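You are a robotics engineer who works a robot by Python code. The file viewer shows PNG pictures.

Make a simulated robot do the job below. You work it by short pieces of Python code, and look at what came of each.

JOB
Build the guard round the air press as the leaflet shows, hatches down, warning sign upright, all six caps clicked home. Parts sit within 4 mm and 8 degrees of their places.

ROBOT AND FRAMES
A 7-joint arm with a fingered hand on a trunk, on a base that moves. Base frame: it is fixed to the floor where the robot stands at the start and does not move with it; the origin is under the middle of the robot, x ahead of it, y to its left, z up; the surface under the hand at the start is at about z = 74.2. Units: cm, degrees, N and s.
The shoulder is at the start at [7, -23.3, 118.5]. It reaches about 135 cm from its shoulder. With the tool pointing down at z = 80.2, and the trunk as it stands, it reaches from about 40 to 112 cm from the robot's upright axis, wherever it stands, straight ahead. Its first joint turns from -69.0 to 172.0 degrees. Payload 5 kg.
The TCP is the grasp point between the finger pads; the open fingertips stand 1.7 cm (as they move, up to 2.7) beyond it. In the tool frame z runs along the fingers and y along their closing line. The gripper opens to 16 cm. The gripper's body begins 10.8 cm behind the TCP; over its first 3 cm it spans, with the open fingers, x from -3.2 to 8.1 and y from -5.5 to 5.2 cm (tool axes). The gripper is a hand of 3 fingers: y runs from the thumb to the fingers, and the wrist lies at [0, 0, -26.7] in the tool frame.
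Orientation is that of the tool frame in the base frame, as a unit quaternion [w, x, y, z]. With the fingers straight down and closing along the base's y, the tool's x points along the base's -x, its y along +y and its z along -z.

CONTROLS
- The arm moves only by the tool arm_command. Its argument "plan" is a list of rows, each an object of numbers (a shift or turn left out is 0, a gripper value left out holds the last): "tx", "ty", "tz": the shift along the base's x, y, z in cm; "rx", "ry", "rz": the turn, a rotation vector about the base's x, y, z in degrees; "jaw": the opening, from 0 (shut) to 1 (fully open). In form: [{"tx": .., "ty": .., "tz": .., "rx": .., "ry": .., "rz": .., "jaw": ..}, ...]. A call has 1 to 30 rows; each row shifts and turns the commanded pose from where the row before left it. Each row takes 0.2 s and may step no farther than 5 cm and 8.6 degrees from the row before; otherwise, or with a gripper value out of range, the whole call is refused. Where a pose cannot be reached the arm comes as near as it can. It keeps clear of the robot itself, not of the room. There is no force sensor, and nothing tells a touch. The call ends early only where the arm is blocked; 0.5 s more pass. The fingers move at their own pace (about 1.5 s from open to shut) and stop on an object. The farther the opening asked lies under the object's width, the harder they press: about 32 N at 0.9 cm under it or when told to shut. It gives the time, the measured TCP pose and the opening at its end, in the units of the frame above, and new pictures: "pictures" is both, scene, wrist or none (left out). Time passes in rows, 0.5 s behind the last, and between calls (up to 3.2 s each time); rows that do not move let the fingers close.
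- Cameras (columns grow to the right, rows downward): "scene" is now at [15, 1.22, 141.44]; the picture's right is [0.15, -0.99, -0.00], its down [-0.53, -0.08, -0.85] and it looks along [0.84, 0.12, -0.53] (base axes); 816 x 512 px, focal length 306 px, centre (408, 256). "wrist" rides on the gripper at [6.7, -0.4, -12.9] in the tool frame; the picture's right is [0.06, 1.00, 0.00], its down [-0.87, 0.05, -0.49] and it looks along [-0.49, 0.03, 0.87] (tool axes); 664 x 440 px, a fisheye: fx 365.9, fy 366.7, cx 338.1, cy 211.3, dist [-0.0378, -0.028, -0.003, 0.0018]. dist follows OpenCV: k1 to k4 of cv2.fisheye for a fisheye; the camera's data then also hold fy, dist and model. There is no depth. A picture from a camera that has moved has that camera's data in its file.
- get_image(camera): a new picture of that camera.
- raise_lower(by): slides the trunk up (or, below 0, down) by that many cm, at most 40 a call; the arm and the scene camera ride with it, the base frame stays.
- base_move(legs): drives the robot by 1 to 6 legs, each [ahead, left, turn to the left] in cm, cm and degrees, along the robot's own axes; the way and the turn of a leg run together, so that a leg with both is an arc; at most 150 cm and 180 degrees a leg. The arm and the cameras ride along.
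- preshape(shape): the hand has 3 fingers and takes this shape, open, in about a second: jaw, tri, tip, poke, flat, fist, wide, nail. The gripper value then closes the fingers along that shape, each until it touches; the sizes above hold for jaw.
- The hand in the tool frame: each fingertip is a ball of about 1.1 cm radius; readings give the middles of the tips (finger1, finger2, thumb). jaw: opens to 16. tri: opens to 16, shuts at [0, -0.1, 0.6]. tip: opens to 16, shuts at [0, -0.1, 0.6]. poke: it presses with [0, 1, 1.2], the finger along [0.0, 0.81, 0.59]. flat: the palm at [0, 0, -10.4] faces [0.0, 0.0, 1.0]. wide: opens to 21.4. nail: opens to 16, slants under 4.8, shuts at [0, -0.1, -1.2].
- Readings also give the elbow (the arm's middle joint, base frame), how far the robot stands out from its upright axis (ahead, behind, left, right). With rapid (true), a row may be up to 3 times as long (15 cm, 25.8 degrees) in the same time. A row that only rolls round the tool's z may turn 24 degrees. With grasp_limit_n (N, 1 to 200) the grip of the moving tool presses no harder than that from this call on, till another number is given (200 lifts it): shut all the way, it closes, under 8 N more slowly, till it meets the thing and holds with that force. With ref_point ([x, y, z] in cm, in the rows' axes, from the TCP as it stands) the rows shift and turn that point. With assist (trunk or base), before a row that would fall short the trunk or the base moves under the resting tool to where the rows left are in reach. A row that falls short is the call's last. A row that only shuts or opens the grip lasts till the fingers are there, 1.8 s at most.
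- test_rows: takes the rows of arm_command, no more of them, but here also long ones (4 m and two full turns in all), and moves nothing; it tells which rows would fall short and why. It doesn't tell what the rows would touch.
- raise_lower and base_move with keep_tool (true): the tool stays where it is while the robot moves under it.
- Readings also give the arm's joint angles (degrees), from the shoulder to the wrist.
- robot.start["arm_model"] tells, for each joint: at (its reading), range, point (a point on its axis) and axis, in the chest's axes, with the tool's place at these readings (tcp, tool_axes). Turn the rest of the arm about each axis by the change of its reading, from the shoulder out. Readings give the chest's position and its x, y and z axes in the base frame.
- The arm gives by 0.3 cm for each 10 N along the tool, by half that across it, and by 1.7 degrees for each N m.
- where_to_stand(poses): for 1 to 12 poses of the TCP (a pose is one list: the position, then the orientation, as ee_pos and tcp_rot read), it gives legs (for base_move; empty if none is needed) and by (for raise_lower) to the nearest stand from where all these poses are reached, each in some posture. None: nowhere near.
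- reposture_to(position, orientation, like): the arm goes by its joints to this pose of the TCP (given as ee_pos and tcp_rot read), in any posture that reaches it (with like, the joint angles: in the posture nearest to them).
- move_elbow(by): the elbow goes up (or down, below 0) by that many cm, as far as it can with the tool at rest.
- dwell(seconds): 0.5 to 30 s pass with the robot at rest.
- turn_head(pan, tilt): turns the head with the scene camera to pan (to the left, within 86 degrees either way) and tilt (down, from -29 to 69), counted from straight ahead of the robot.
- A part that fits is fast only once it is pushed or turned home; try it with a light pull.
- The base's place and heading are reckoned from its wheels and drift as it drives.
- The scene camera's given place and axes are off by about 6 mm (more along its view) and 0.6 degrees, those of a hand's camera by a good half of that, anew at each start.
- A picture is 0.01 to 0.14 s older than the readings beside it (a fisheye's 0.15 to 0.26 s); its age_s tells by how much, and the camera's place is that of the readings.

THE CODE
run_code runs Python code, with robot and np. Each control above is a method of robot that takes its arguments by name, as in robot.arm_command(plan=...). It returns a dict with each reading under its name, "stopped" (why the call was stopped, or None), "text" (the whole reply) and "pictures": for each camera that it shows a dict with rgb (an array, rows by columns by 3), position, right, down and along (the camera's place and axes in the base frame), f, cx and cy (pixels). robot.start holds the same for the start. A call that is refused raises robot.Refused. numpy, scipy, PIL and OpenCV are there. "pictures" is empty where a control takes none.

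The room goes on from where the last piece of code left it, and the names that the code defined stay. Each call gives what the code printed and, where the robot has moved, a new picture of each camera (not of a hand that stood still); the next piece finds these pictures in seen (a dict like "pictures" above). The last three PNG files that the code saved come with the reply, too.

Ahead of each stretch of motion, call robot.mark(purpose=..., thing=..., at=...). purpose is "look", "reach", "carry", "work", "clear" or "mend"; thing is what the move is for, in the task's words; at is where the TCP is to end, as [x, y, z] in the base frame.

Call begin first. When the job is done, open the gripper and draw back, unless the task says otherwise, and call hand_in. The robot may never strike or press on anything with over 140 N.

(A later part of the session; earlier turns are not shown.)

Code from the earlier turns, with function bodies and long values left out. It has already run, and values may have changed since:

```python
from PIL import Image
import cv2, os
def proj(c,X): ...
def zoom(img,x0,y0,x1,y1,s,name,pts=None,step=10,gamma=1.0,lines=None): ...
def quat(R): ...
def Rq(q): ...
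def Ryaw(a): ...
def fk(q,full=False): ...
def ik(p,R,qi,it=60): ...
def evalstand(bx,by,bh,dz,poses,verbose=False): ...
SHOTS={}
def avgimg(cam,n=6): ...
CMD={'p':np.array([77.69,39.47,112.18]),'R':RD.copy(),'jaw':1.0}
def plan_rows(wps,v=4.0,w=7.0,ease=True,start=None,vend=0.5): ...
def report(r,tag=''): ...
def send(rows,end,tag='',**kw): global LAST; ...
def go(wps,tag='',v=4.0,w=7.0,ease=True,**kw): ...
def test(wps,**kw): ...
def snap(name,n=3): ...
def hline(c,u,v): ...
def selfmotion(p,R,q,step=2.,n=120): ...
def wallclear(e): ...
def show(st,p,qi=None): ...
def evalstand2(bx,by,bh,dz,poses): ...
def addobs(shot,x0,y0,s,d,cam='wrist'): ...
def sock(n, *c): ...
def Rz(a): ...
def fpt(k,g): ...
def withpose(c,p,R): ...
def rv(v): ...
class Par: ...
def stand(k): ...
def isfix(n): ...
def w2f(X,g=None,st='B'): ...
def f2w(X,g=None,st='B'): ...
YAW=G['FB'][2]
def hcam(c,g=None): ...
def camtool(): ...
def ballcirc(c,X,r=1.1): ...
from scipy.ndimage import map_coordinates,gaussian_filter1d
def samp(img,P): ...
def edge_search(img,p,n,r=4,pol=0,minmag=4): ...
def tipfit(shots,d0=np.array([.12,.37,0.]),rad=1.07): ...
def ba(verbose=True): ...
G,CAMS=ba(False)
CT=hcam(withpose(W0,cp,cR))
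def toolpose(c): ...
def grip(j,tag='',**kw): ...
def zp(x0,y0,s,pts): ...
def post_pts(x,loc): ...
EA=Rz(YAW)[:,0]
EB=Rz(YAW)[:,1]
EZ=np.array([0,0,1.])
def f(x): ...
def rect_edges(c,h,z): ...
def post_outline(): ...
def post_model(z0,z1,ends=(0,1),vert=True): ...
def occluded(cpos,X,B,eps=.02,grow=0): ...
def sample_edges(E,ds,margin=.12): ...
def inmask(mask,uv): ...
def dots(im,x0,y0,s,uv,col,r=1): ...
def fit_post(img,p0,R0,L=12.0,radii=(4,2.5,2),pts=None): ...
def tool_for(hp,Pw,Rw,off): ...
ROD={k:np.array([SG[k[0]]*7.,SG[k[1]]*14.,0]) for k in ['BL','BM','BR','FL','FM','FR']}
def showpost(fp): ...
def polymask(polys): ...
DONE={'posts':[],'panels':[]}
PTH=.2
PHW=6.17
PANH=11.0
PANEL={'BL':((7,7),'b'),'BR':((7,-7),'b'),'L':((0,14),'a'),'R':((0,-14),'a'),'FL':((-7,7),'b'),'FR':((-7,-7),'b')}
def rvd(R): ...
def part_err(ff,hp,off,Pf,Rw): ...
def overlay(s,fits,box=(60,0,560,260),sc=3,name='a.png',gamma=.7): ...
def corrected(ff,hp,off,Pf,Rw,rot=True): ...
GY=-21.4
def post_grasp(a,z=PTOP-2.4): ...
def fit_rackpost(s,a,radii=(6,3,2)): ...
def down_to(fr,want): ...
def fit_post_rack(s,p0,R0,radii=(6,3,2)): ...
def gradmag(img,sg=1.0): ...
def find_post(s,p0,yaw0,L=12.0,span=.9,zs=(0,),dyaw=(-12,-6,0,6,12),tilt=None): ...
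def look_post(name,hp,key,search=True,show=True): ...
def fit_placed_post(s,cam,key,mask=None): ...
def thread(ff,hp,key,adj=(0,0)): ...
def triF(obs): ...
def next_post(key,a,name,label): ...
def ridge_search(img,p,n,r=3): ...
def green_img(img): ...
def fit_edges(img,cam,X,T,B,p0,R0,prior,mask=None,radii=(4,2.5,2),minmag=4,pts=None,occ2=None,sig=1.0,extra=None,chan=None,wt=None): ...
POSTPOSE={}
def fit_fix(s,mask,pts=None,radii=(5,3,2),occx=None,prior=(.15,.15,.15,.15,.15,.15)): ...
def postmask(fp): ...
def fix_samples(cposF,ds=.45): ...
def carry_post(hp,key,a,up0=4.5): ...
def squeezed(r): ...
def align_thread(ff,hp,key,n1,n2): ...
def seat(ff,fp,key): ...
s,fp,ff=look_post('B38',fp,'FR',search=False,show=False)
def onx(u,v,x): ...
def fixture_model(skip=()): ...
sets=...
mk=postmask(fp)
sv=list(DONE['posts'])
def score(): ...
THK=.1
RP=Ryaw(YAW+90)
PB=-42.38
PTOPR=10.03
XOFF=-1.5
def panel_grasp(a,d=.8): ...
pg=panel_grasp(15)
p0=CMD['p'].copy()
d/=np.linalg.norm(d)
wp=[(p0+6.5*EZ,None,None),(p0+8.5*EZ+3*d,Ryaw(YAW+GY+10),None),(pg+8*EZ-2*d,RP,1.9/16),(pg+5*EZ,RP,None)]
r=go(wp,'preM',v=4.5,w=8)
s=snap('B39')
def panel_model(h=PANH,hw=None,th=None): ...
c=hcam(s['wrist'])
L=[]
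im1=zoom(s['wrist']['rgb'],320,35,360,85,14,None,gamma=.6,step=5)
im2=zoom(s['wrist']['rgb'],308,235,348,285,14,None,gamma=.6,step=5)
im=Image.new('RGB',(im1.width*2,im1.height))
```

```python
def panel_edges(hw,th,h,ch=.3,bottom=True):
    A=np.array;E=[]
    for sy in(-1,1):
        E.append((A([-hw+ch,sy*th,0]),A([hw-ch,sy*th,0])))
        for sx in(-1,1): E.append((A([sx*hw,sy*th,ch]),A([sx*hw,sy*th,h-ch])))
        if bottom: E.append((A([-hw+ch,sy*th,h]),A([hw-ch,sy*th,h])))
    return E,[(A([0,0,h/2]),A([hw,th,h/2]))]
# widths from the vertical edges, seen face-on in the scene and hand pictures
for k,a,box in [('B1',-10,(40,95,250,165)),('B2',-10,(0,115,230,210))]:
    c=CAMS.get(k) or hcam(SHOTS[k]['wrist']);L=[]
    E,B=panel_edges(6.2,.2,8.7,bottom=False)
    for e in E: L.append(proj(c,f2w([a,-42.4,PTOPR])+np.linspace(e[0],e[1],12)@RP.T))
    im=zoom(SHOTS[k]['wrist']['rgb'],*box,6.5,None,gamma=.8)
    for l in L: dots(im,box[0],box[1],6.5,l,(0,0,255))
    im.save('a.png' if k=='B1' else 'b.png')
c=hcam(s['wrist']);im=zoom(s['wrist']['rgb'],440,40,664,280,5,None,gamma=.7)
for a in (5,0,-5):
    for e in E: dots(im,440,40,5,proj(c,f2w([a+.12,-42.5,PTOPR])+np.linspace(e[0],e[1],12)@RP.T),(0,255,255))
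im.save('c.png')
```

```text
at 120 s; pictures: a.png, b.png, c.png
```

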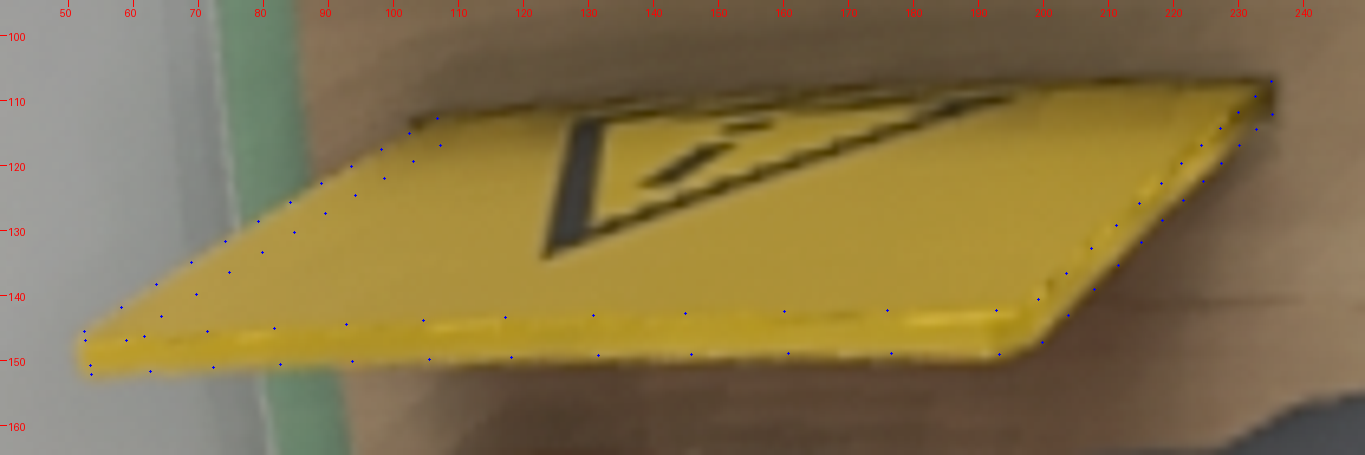

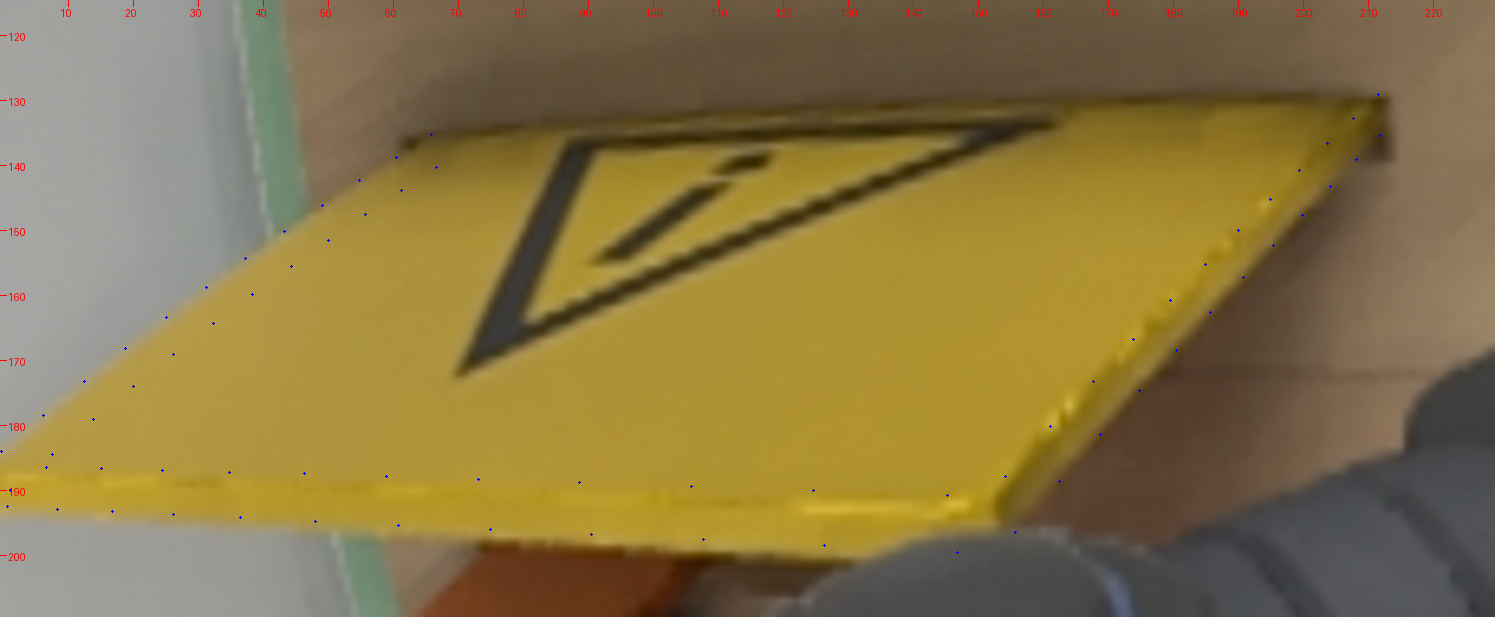

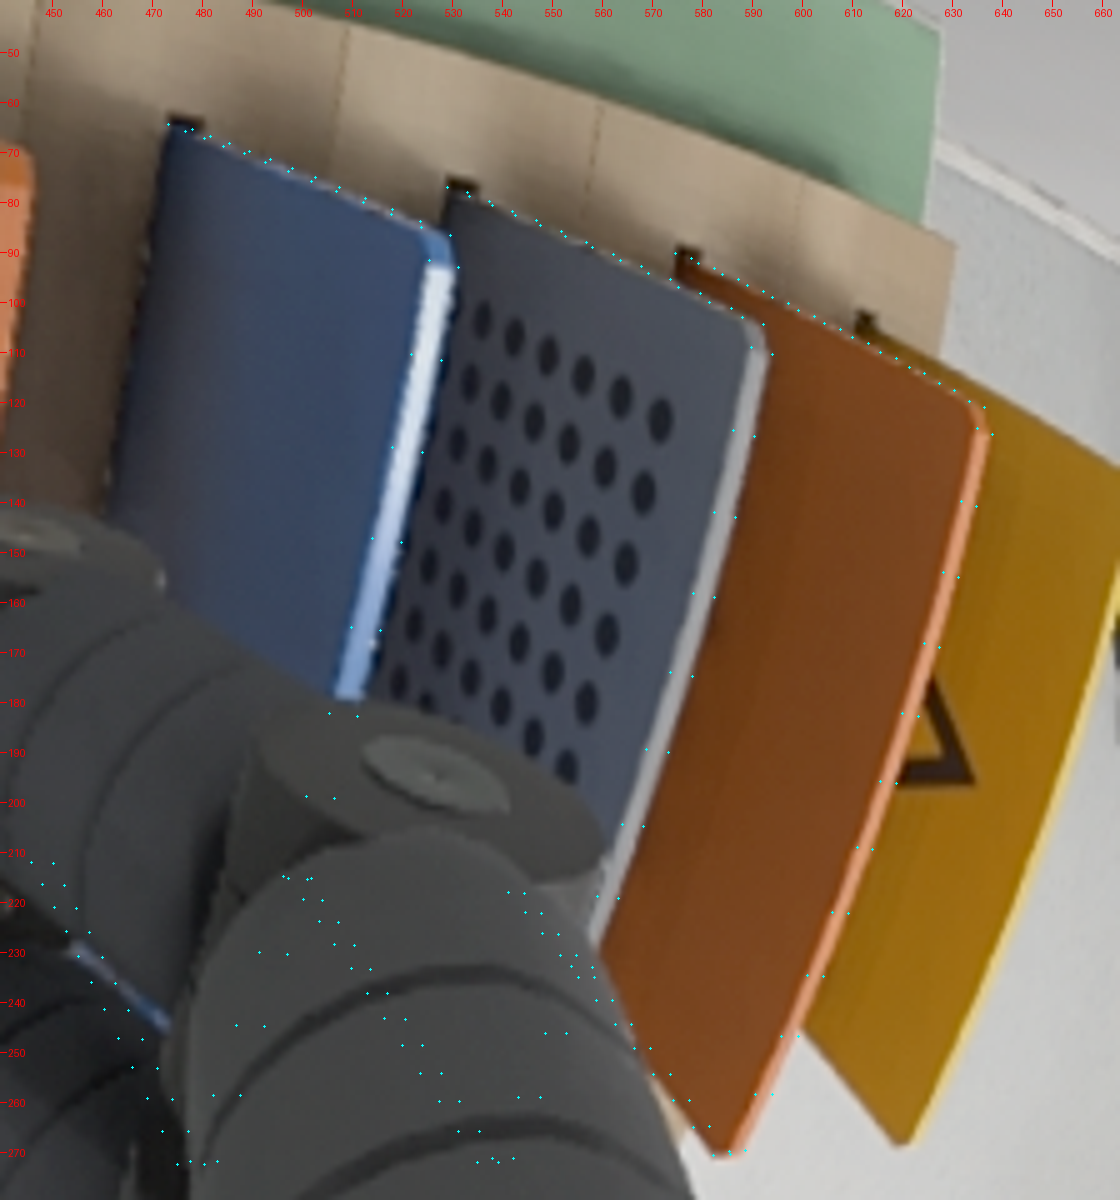

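```python
PHW=6.2;PTOPR=10.0
def top_edge(s,p0,R0,xs=None,r=9):
    """centre line of the panel's top edge: best pair of opposite edges 0.4 cm apart, row by row"""
    img=s['wrist']['rgb'];xs=np.linspace(-5.6,5.6,29) if xs is None else xs;out=[]
    for x in xs:
        ys=np.arange(-.6,.6001,.0125);Xw=p0+np.c_[np.full(len(ys),x),ys,0*ys]@R0.T
        I=np.mean([samp(img,proj(CT,Xw+dx*R0[:,0])) for dx in (-.12,-.06,0,.06,.12)],0)
        g=np.linalg.norm(gaussian_filter1d(I,2.5,axis=0,order=1,mode='nearest'),axis=1);w=30
        sc=np.sqrt(g[w:]*g[:-w]);out.append(sc)
    out=np.array(out);out/=np.maximum(out.max(1,keepdims=True),.6);yc=(ys[w:]+ys[:-w])/2;best=(-1,)
    for sl in np.arange(-.04,.0401,.002):
        sc=np.sum([np.interp(yc+sl*x,yc,o,0,0) for x,o in zip(xs,out)],0);i=sc.argmax()
        if sc[i]>best[0]: best=(sc[i],yc[i],sl)
    return p0+best[1]*R0[:,1],R0@Rz(np.degrees(best[2])),best[0]/len(xs)
def rack_panel(s,a):
    c=hcam(s['wrist']);tp,tR=toolpose(c);p0=(f2w([a+.1,-42.48,PTOPR])-tp)@tR;R0=tR.T@RP
    p,R,q=top_edge(s,p0,R0);print('rack panel pred',p0,'found',p,rvd(R),round(q,2));return dict(p=p,R=R,q=q)
fr=rack_panel(s,15)
assert abs(fr['p'][1])<.5
r=go(down_to(fr,[XOFF,-.06,-.9]),'downM',v=2.5)
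r=send([dict(jaw=0)]*3,dict(jaw=0),'gripM',grasp_limit_n=20);print(r['fingertips'])
s=snap('B40')
p,R,q=top_edge(s,np.array([XOFF,-.06,-.9]),np.eye(3));print(p,rvd(R),q)
E,B=panel_edges(6.2,.2,8.5,bottom=False)
im=zoom(s['wrist']['rgb'],260,30,420,360,4,None,gamma=.6,step=20)
for e in E: dots(im,260,30,4,proj(CT,p+np.linspace(e[0],e[1],12)@R.T),(0,255,255))
im.save('a.png')
```

```text
rack panel pred [-1.22 -0.08  4.18] found [-1.22 -0.13  4.18] [-0.11  0.34  0.4 ] 0.93
downM t 121.8 cmd [ 97.01 -12.19  84.3 ] meas-cmd [ 0.14  0.03 -0.05] rot [0.24 0.1  0.1 ] open 1.78 stopped None trunk 28.5
gripM t 124.2 cmd [ 97.01 -12.19  84.3 ] meas-cmd [ 0.09  0.15 -0.01] rot [0.24 0.1  0.1 ] open 0.0 stopped None trunk 28.5
[[1.57, 1.07, 0.57], [-1.52, 1.06, 0.62], [0.01, -0.9, 0.49]]
[-1.5   0.01 -0.9 ] [0.   0.   0.57] 0.9034088417543815
at 124 s; pictures: scene, wrist, a.png
```

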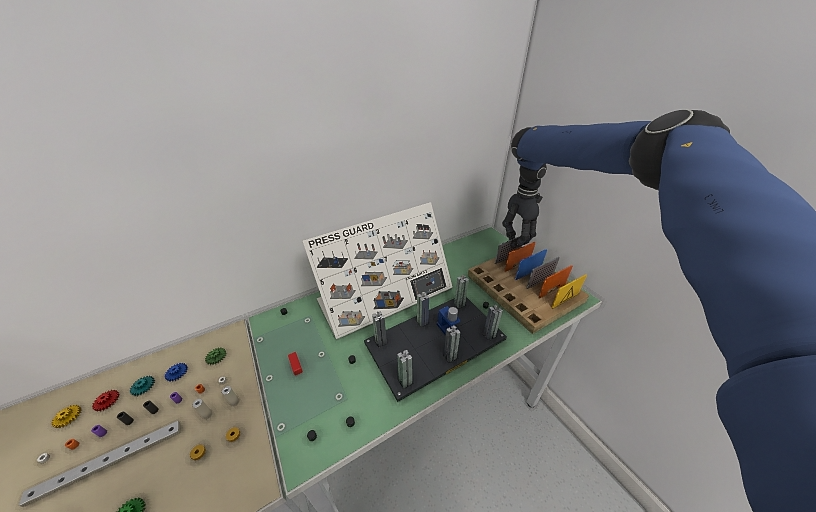

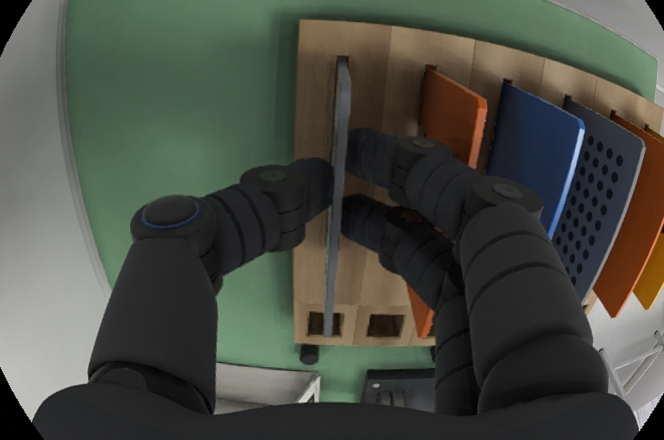

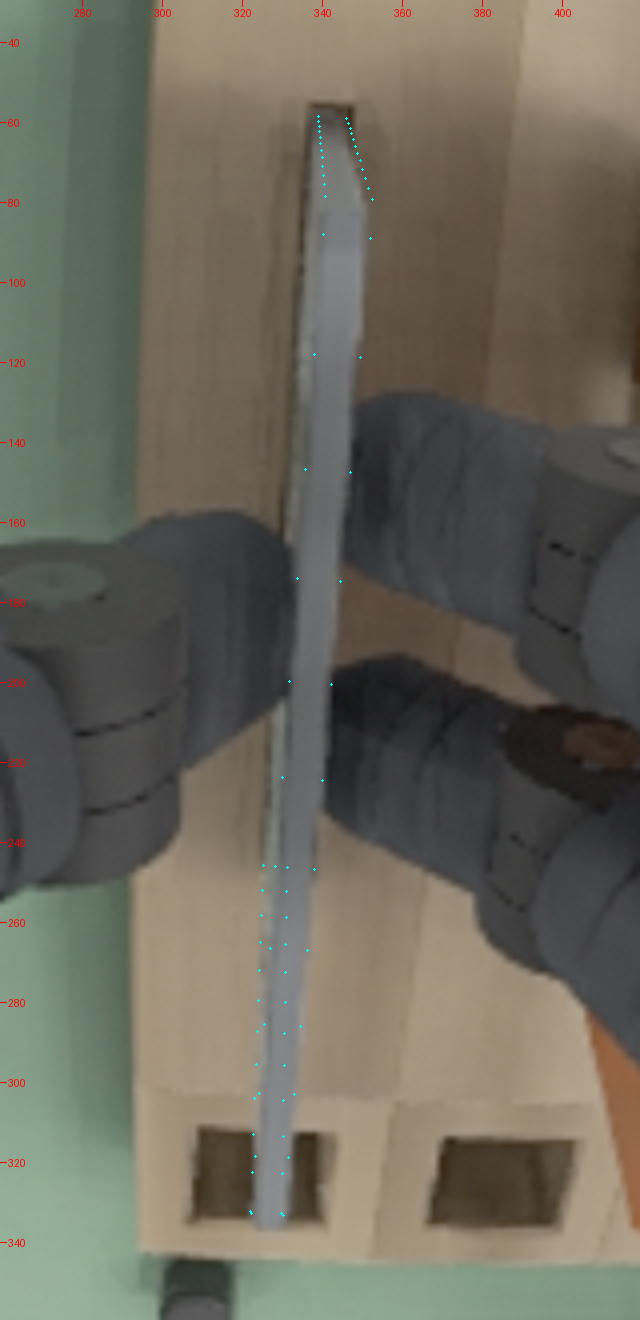

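```python
robot.mark(purpose='carry',thing='first mesh panel to the back left slots',at=list(f2w([7,5.5,10.1])))
p0=CMD['p'].copy()
r=go([(p0+4*EZ,None,None),(p0+8*EZ+3*EB,None,None)],'liftM',v=2.5);print(r['fingertips'])
s=snap('B41')
p,R,q=top_edge(s,np.array([XOFF,-.06,-.9]),np.eye(3));print(p,rvd(R),q)
E,B=panel_edges(6.2,.2,11)
im=zoom(s['wrist']['rgb'],280,30,400,360,4,None,gamma=.6,step=20)
for e in E: dots(im,280,30,4,proj(CT,p+np.linspace(e[0],e[1],12)@R.T),(0,255,255))
im.save('a.png')
zoom(s['scene']['rgb'],470,180,560,290,8,'b.png',gamma=.7)
```

```text
liftM t 125.5 cmd [96.6  -9.22 92.3 ] meas-cmd [0.07 0.06 0.09] rot [ 0.25 -0.06  0.03] open 0.0 stopped None trunk 28.5
[[1.57, 1.07, 0.57], [-1.52, 1.06, 0.62], [0.01, -0.9, 0.49]]
[-1.5   0.08 -0.9 ] [0. 0. 0.] 0.767916472761205
at 126 s; pictures: scene, wrist, a.png, b.png
```

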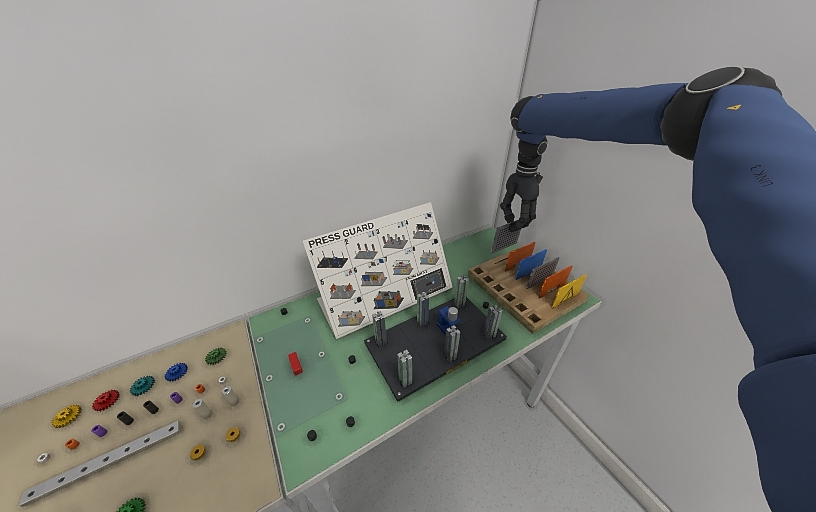

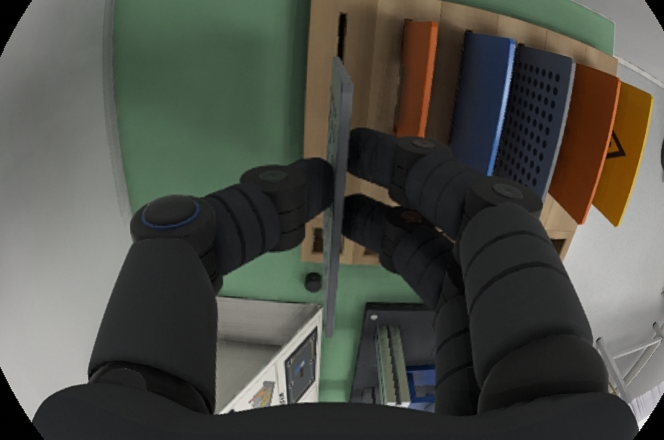

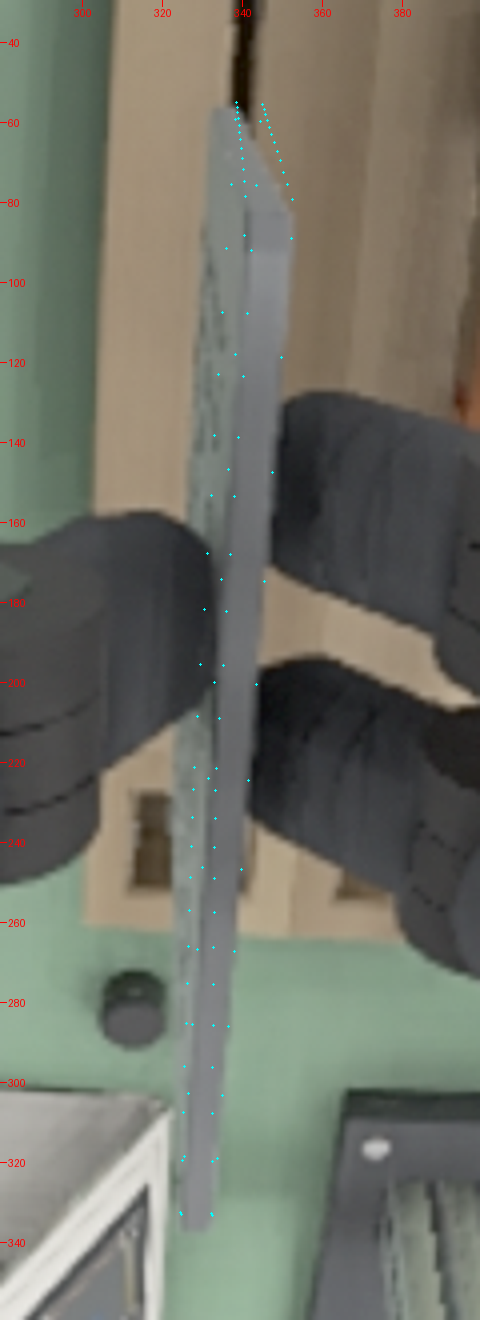

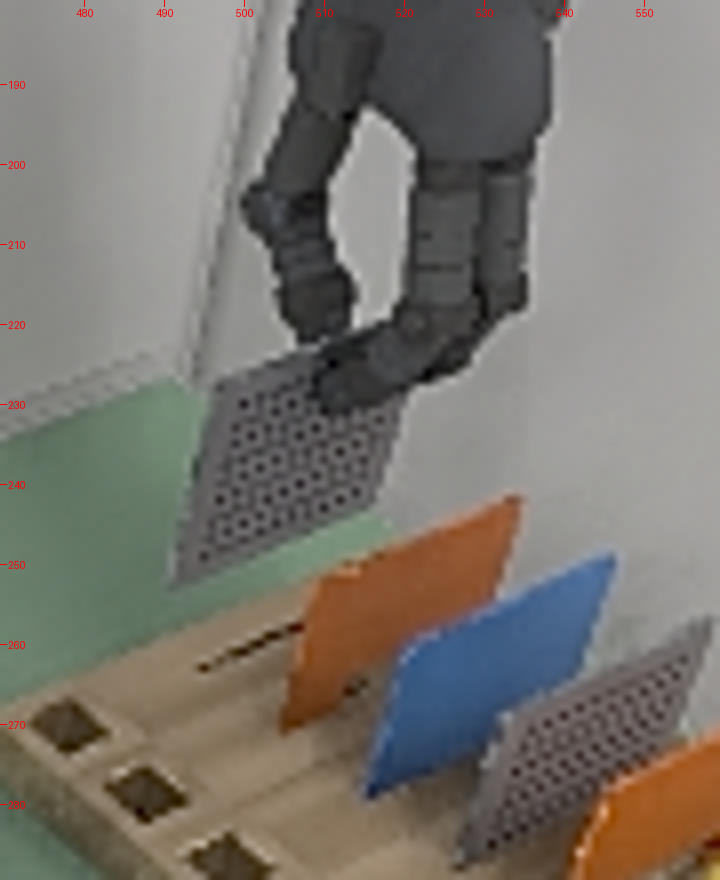

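```python
CHF=.3
def panel_samples(hatch=False):
    A=np.array;E,B=panel_edges(PHW,PTH,PANH,CHF);X=[];T=[];W=[]
    for a,b in E:
        vert=a[2]!=b[2];x,t=sample_edges([(a,b)],.8 if vert else .3,.1)
        if hatch and not vert and a[2]>1: k=np.abs(x[:,0])>3;x,t=x[k],t[k]
        X.append(x);T.append(t);W.append(np.full(len(x),1. if vert else .6))
    for (x,z) in [(-PHW+CHF,0),(PHW,PANH-CHF),(PHW,CHF),(PHW-CHF,0)]:
        for y in(-.08,0,.08): X.append(A([[x,y,z]]));T.append(A([[0,1.,0]]));W.append([1.5 if z>1 or x<0 else .7])
    B=[(A([0,0,PANH/2]),A([PHW-CHF,PTH,PANH/2])),(A([0,0,PANH/2]),A([PHW,PTH,PANH/2-CHF]))]
    return np.vstack(X),np.vstack(T),B,np.concatenate(W)
MASKFING=polymask([[(100,440),(100,330),(135,205),(245,168),(300,153),(322,155),(334,170),(332,203),(300,230),(220,280),(218,440)],
  [(346,128),(380,126),(450,142),(545,185),(610,400),(610,440),(430,440),(430,310),(375,255),(340,232),(343,195),(372,190),(346,168)]])
def fit_panel(s,hp,search=True,hatch=False,prior=(.3,.3,.15,4,1.5,2)):
    img=s['wrist']['rgb'];X,T,B,W=panel_samples(hatch);p,R=hp['p'],hp['R']
    if search:
        p,R,q=top_edge(s,p,R);gx,gy=gradmag(img,.8);k=X[:,2]>1;X2,T2=X[k],T[k];best=(-1,)
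        for tx in np.arange(-5,5.01,.1):
            Rt=R@rv([tx,0,0]);vis=~occluded((CT['position']-p)@Rt,X2,B);Xw=X2[vis]@Rt.T+p;uv=proj(CT,Xw);t=proj(CT,Xw+.02*T2[vis]@Rt.T)-uv;t/=np.linalg.norm(t,axis=1)[:,None]
            o=~inmask(MASKFING,uv);u=np.round(uv[o]).astype(int);t=t[o]
            g=np.linalg.norm(gx[u[:,1],u[:,0]]*-t[:,1:2]+gy[u[:,1],u[:,0]]*t[:,0:1],axis=1)
            # leave out what merely coincides with the top edge's outline
            sc=np.minimum(g,10).sum()/(len(g)+8)
            if sc>best[0]: best=(sc,Rt,tx)
        R=best[1]
    f=fit_edges(img,CT,X,T,B,p,R,prior,MASKFING,(5,3,2) if search else (3,2),2.5,wt=W)
    return f
def showpanel(f): print('panel in hand',f['p'],rvd(f['R']),'sd',f['sd'],'n',f['n'],'med',round(f['med'],2),'bottom',f['p']+PANH*f['R'][:,2])
def ovpanel(s,fits,name='a.png',u0=300,u1=380,gamma=.6):
    ims=[]
    for v0,v1 in [(25,135),(135,245),(245,355)]:
        im=zoom(s['wrist']['rgb'],u0,v0,u1,v1,6.3,None,gamma=gamma,step=20)
        for f,col in zip(fits,[(0,255,255),(255,0,255)]): dots(im,u0,v0,6.3,f['uv'],col)
        ims.append(im)
    o=Image.new('RGB',(sum(i.width+4 for i in ims),ims[0].height))
    for i,im in enumerate(ims): o.paste(im,(i*(im.width+4),0))
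    o.save(name)
fp=fit_panel(s,dict(p=np.array([XOFF,.05,-.9]),R=np.eye(3)));showpanel(fp);ovpanel(s,[fp])
```

```text
panel in hand [-1.59  0.07 -1.11] [2.21 0.09 0.09] sd [0.02 0.01 0.03 0.12 0.18 0.11] n 137 med 0.29 bottom [-1.58 -0.35  9.89]
at 126 s; pictures: a.png
```

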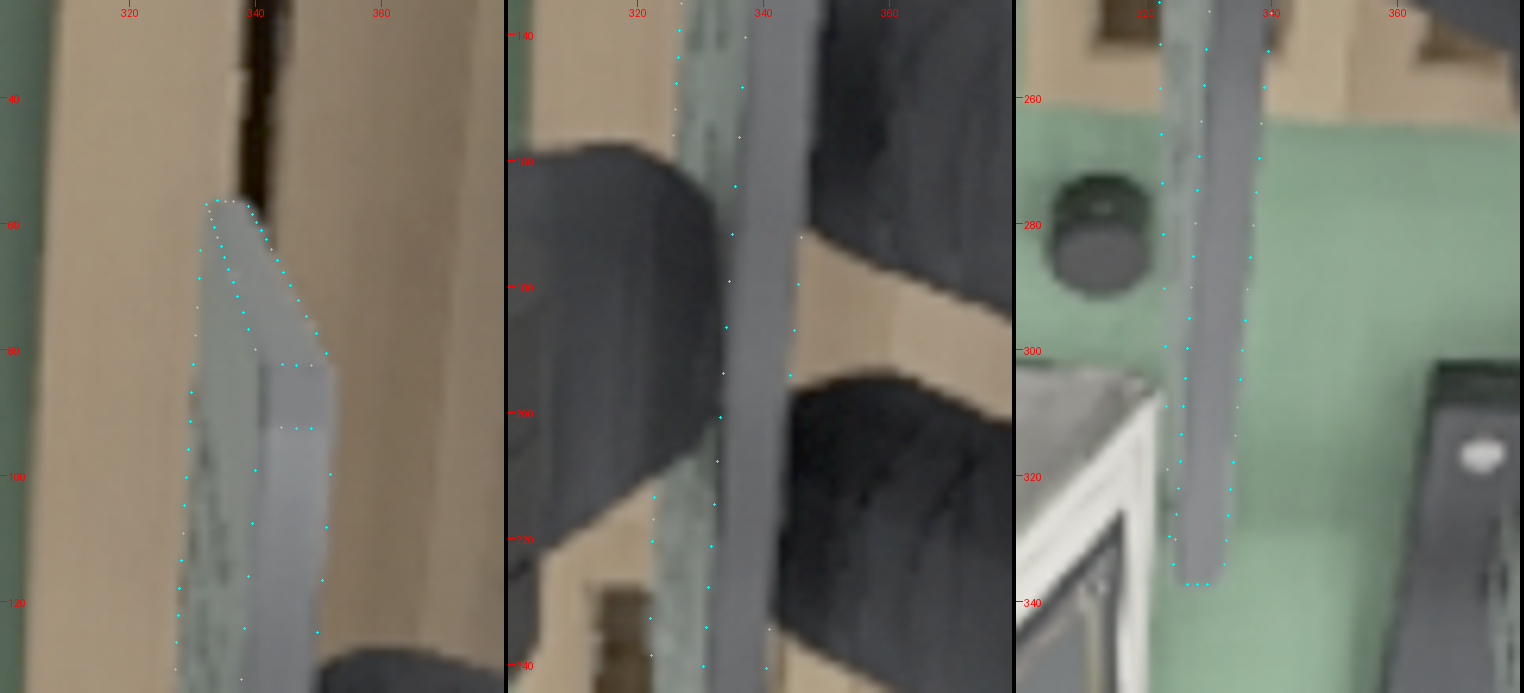

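```python
BOT=[0,0,PANH]
def slot_R(key): return RP if PANEL[key][1]=='b' else Ryaw(YAW)
def slot_P(key,z): return np.r_[PANEL[key][0],z].astype(float)
def panelmask(fp):
    m=MASKFING.copy();cv2.fillPoly(m,[cv2.convexHull(fp['uv'].astype(np.int32))],1);return cv2.dilate(m,np.ones((7,7),np.uint8))
def panel_err(ff,fp,key):
    P0=slot_P(key,0);o=[]
    for x in (PHW,-PHW):
        w=w2f(ff['tp']+ff['tR']@(fp['p']+fp['R']@np.array([x,0,PANH])));t=P0+Rz(-G['FB'][2])@slot_R(key)@np.array([x,0,0]);o.append(w-t)
    return o
def look_panel(name,hp,key,search=False,hatch=False,show=True):
    s=snap(name);fp=fit_panel(s,hp,search,hatch);showpanel(fp)
    ff=fit_fix(s,panelmask(fp));print('fix',ff['x'],'sd',ff['sd'],ff['n'],round(ff['med'],2),'tool-cmd',ff['tp']-CMD['p'])
    e=part_err(ff,fp,BOT,slot_P(key,0),slot_R(key));n,f=panel_err(ff,fp,key);print('foot',e[0],'turn',e[1],'near',n,'far',f)
    if show: ovpanel(s,[fp,ff],'b.png');overlay(s,[ff,fp],(100,0,620,400),2.6)
    return s,fp,ff
HP=fp
tp,tR=tool_for(HP,f2w(slot_P('BL',13.8)),RP,BOT);tp=tp-[.15,.12,0]
p0=CMD['p'].copy();m=p0+9*EB;m[2]=tp[2]+.7;m2=tp-5*EB;m2[2]=tp[2]+.7
rows,end=plan_rows([(m,None,None),(m2,tR,None),(tp,None,None)],v=3.5)
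r=send(rows+[dict(tx=0.)],end,'overBL')
s,fp,ff=look_panel('B42',HP,'BL',search=True)
```

```text
overBL t 130.0 cmd [82.22 35.72 98.84] meas-cmd [0.05 0.13 0.16] rot [0.12 0.31 0.25] open 0.0 stopped None trunk 28.5
panel in hand [-1.6   0.07 -1.1 ] [2.51 0.03 0.13] sd [0.02 0.01 0.03 0.13 0.2  0.11] n 139 med 0.35 bottom [-1.59 -0.42  9.89]
fix [ 0.03  0.07  0.03 -0.   -0.11  0.04] sd [0.06 0.06 0.06 0.1  0.1  0.1 ] 198 0.25 tool-cmd [-0.01  0.02  0.13]
foot [-0.15 -0.02 13.93] turn [ 0.35 -0.06  0.18] near [-0.13 -0.02 13.89] far [-0.17 -0.02 13.97]
at 130 s; pictures: scene, wrist, b.png, a.png
```

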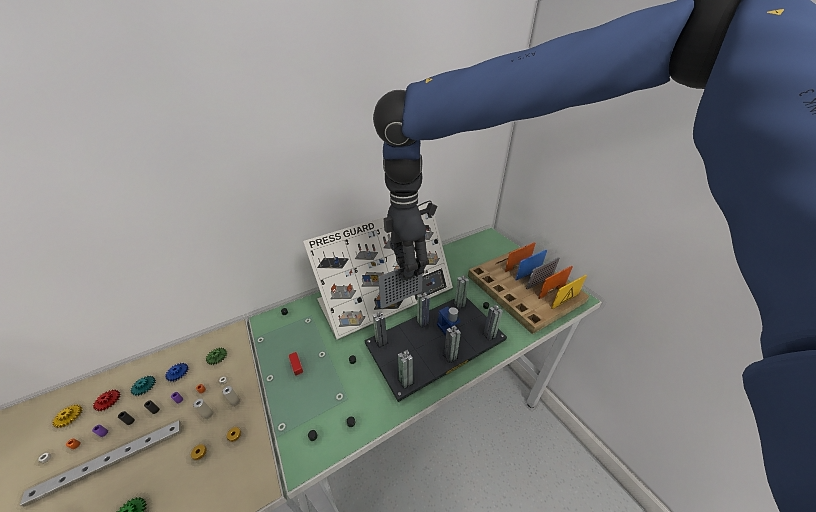

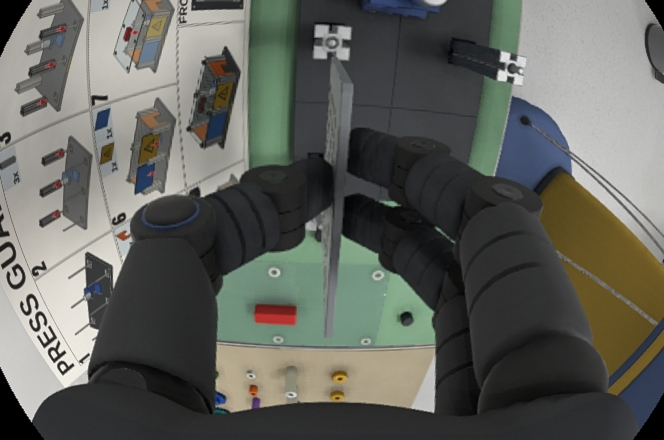

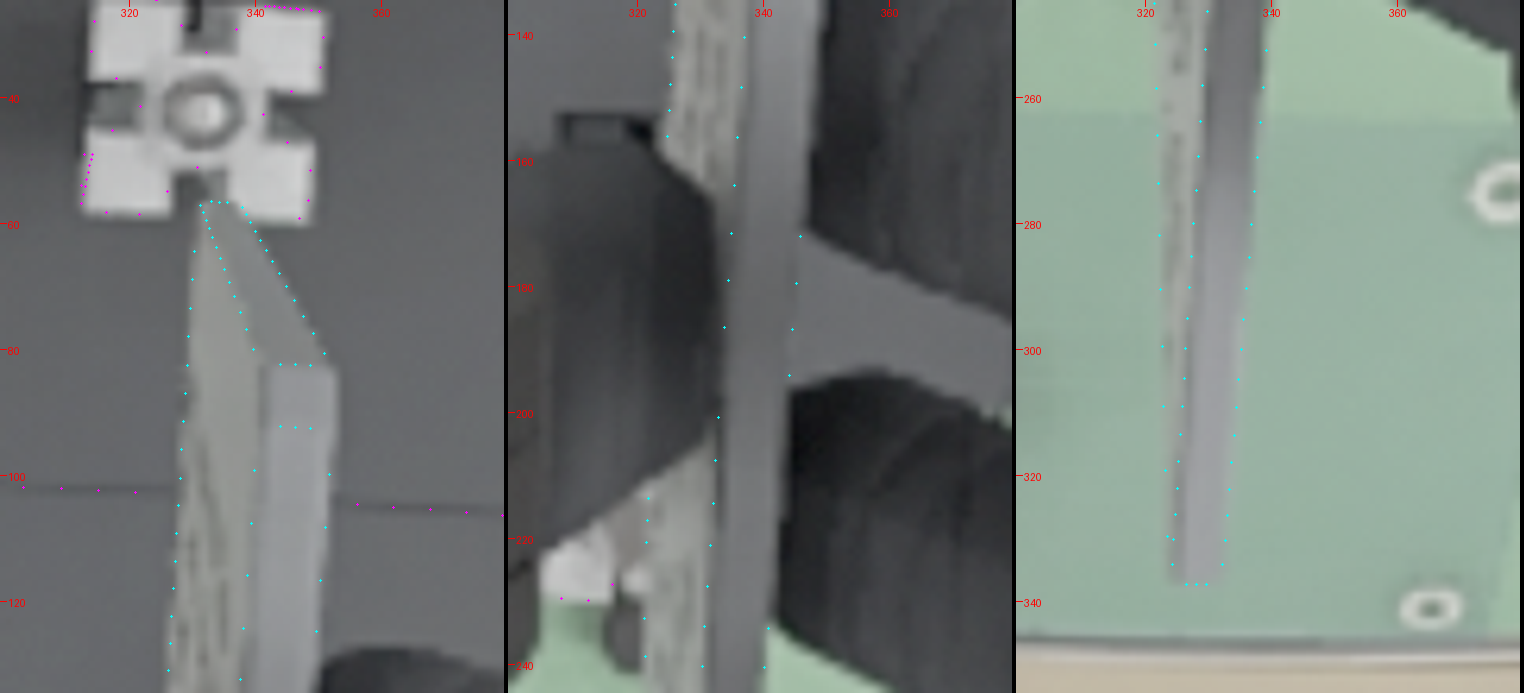

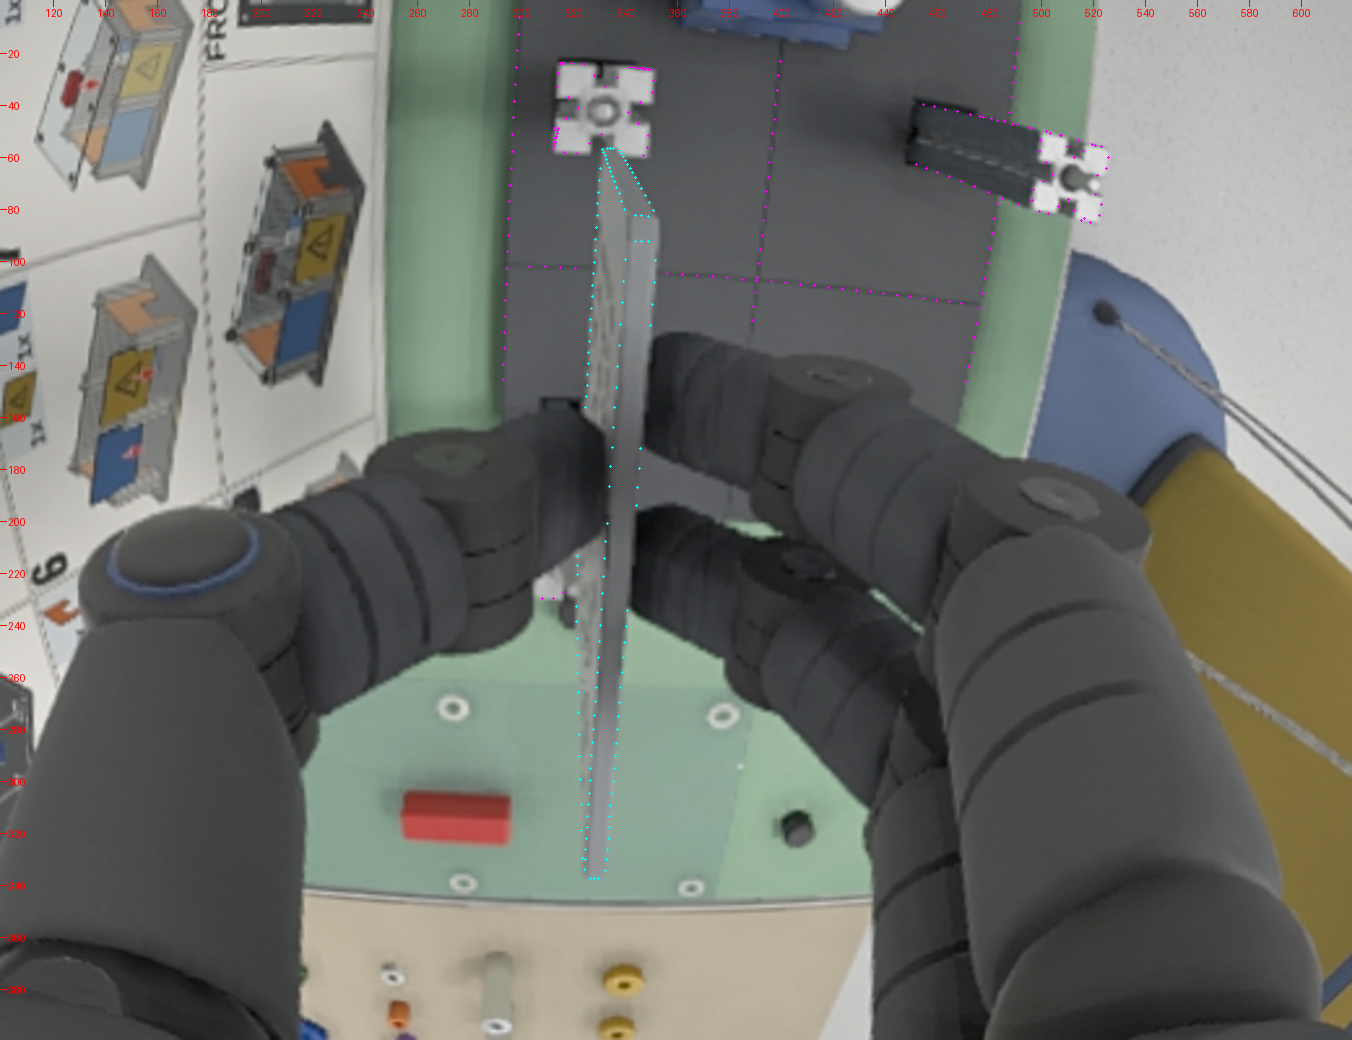

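```python
ENDS={'BL':('BM','BL'),'BR':('BR','BM'),'FL':('FM','FL'),'FR':('FR','FM'),'L':('FL','BL'),'R':('FR','BR')}
POSTOFF={}
def slot_target(key):
    n,f=ENDS[key];u=(ROD[f]-ROD[n])/14
    pn=ROD[n]+Rz(POSTPOSE.get(n,0))@u*1.0+POSTOFF.get(n,0);pf=ROD[f]-Rz(POSTPOSE.get(f,0))@u*1.0+POSTOFF.get(f,0);d=pf-pn
    dy=np.degrees(np.arctan2(u[0]*d[1]-u[1]*d[0],u@d));return (pn+pf)/2,Rz(dy)@slot_R(key)
def align_panel(ff,fp,key,z,rot=True,gain=1.):
    c,Rw=slot_target(key)
    p,R=corrected(ff,fp,BOT,c+[0,0,z],Rw,rot)
    p[:2]=CMD['p'][:2]+gain*(p[:2]-CMD['p'][:2]);return p,R
print(slot_target('BL')[0],rvd(slot_target('BL')[1]@RP.T))
p,R=align_panel(ff,fp,'BL',11.75)
r=go([(p+1.2*EZ,R,None),(p,None,None)],'alignBL',v=.8,ease=False)
s,fp,ff=look_panel('B43',fp,'BL',show=False);ovpanel(s,[fp,ff],'a.png')
```

```text
[6.98 7.   0.  ] [0.   0.   0.28]
alignBL t 131.0 cmd [82.35 35.82 96.67] meas-cmd [0.14 0.2  0.  ] rot [-0.08  0.02  0.16] open 0.0 stopped None trunk 28.5
panel in hand [-1.58  0.06 -1.2 ] [ 2.54  0.92 -0.03] sd [0.02 0.01 0.03 0.14 0.18 0.11] n 142 med 0.42 bottom [-1.4  -0.43  9.79]
fix [ 0.02  0.11 -0.34 -0.05 -0.13 -0.03] sd [0.06 0.06 0.06 0.1  0.1  0.09] 201 0.29 tool-cmd [-0.05  0.04  0.28]
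foot [-0.02 -0.21 12.  ] turn [-1.19 -0.15  0.38] near [ 0.02 -0.2  12.13] far [-0.06 -0.21 11.87]
at 131 s; pictures: scene, wrist, a.png
```

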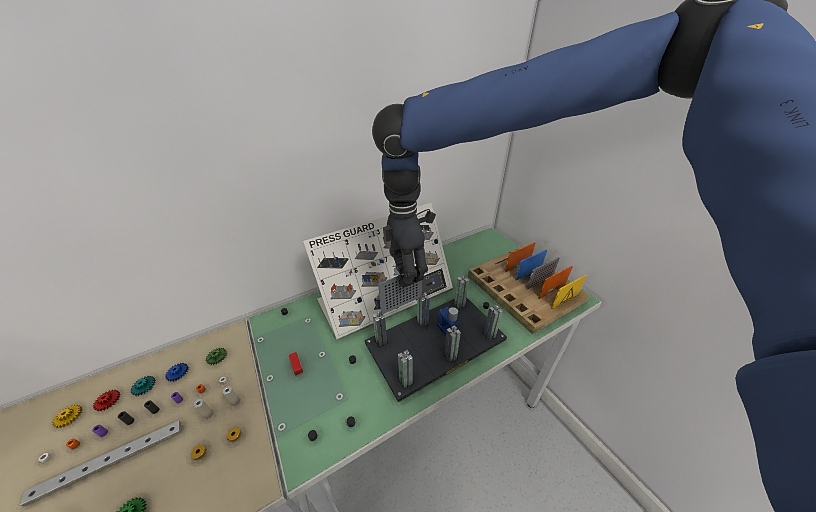

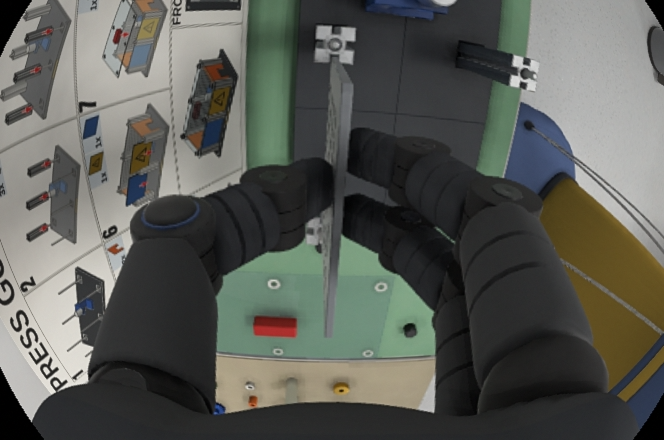

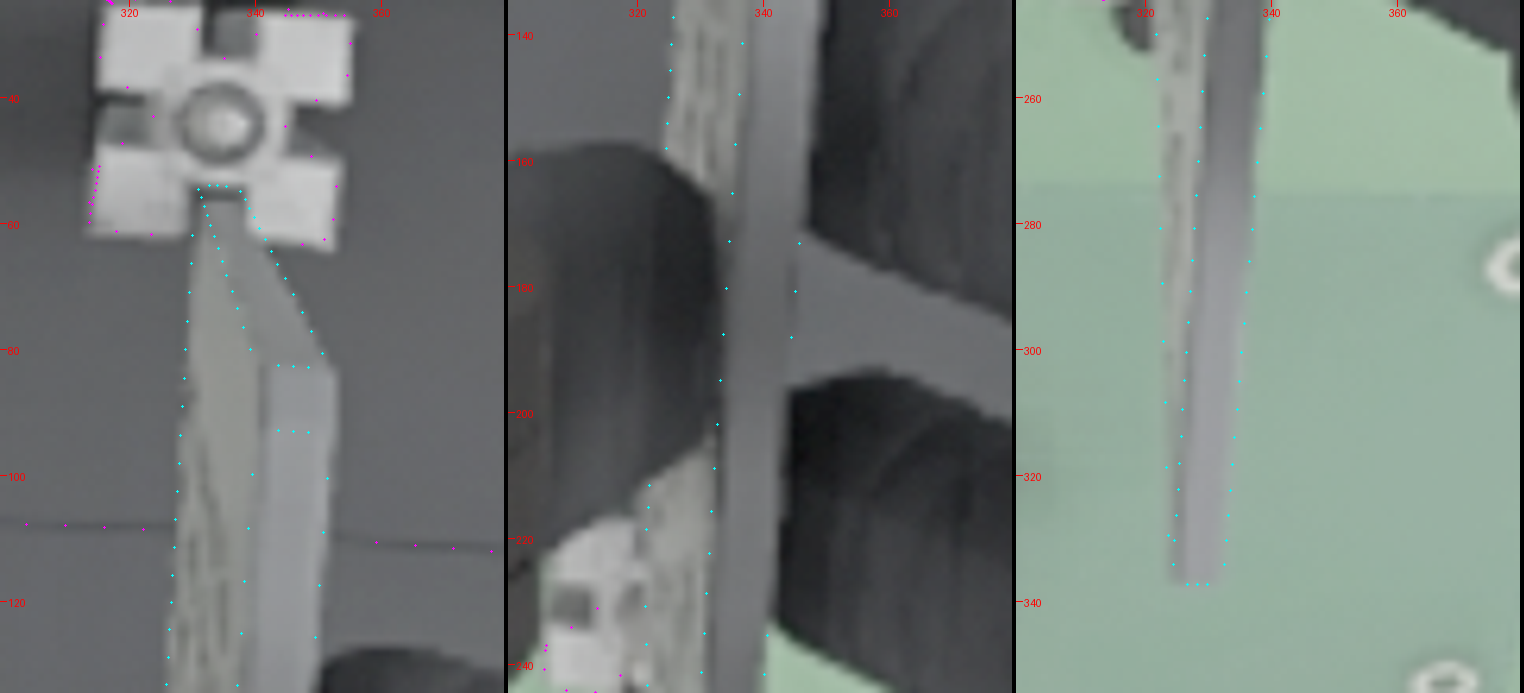

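```python
HP=fit_panel(SHOTS['B42'],HP,True)
print(part_err(ff,HP,BOT,slot_P('BL',0),RP),panel_err(ff,HP,'BL'))
p=CMD['p']+.03*EA
r=go([(p-.2*EZ,None,None),(p-2.2*EZ,None,None)],'enterBL',v=.45,ease=False)
s,fp,ff=look_panel('B44',HP,'BL',show=False);ovpanel(s,[fp,ff],'a.png')
```

```text
(array([-0.04, -0.02, 11.9 ]), array([-0.31, -0.11,  0.21])) [array([-0.01, -0.02, 11.93]), array([-0.06, -0.02, 11.87])]
enterBL t 132.4 cmd [82.38 35.83 94.47] meas-cmd [0.02 0.24 0.03] rot [-0.15 -0.07  0.17] open 0.0 stopped None trunk 28.5
panel in hand [-1.58  0.07 -1.2 ] [2.75 0.47 0.1 ] sd [0.02 0.01 0.03 0.13 0.17 0.11] n 140 med 0.38 bottom [-1.49 -0.45  9.79]
fix [-0.03  0.07  0.06 -0.01 -0.14  0.03] sd [0.05 0.05 0.05 0.1  0.09 0.09] 200 0.29 tool-cmd [-0.13  0.09  0.1 ]
foot [-0.02 -0.06  9.61] turn [-0.74 -0.48  0.24] near [ 0.01 -0.06  9.69] far [-0.04 -0.06  9.53]
at 132 s; pictures: scene, wrist, a.png
```

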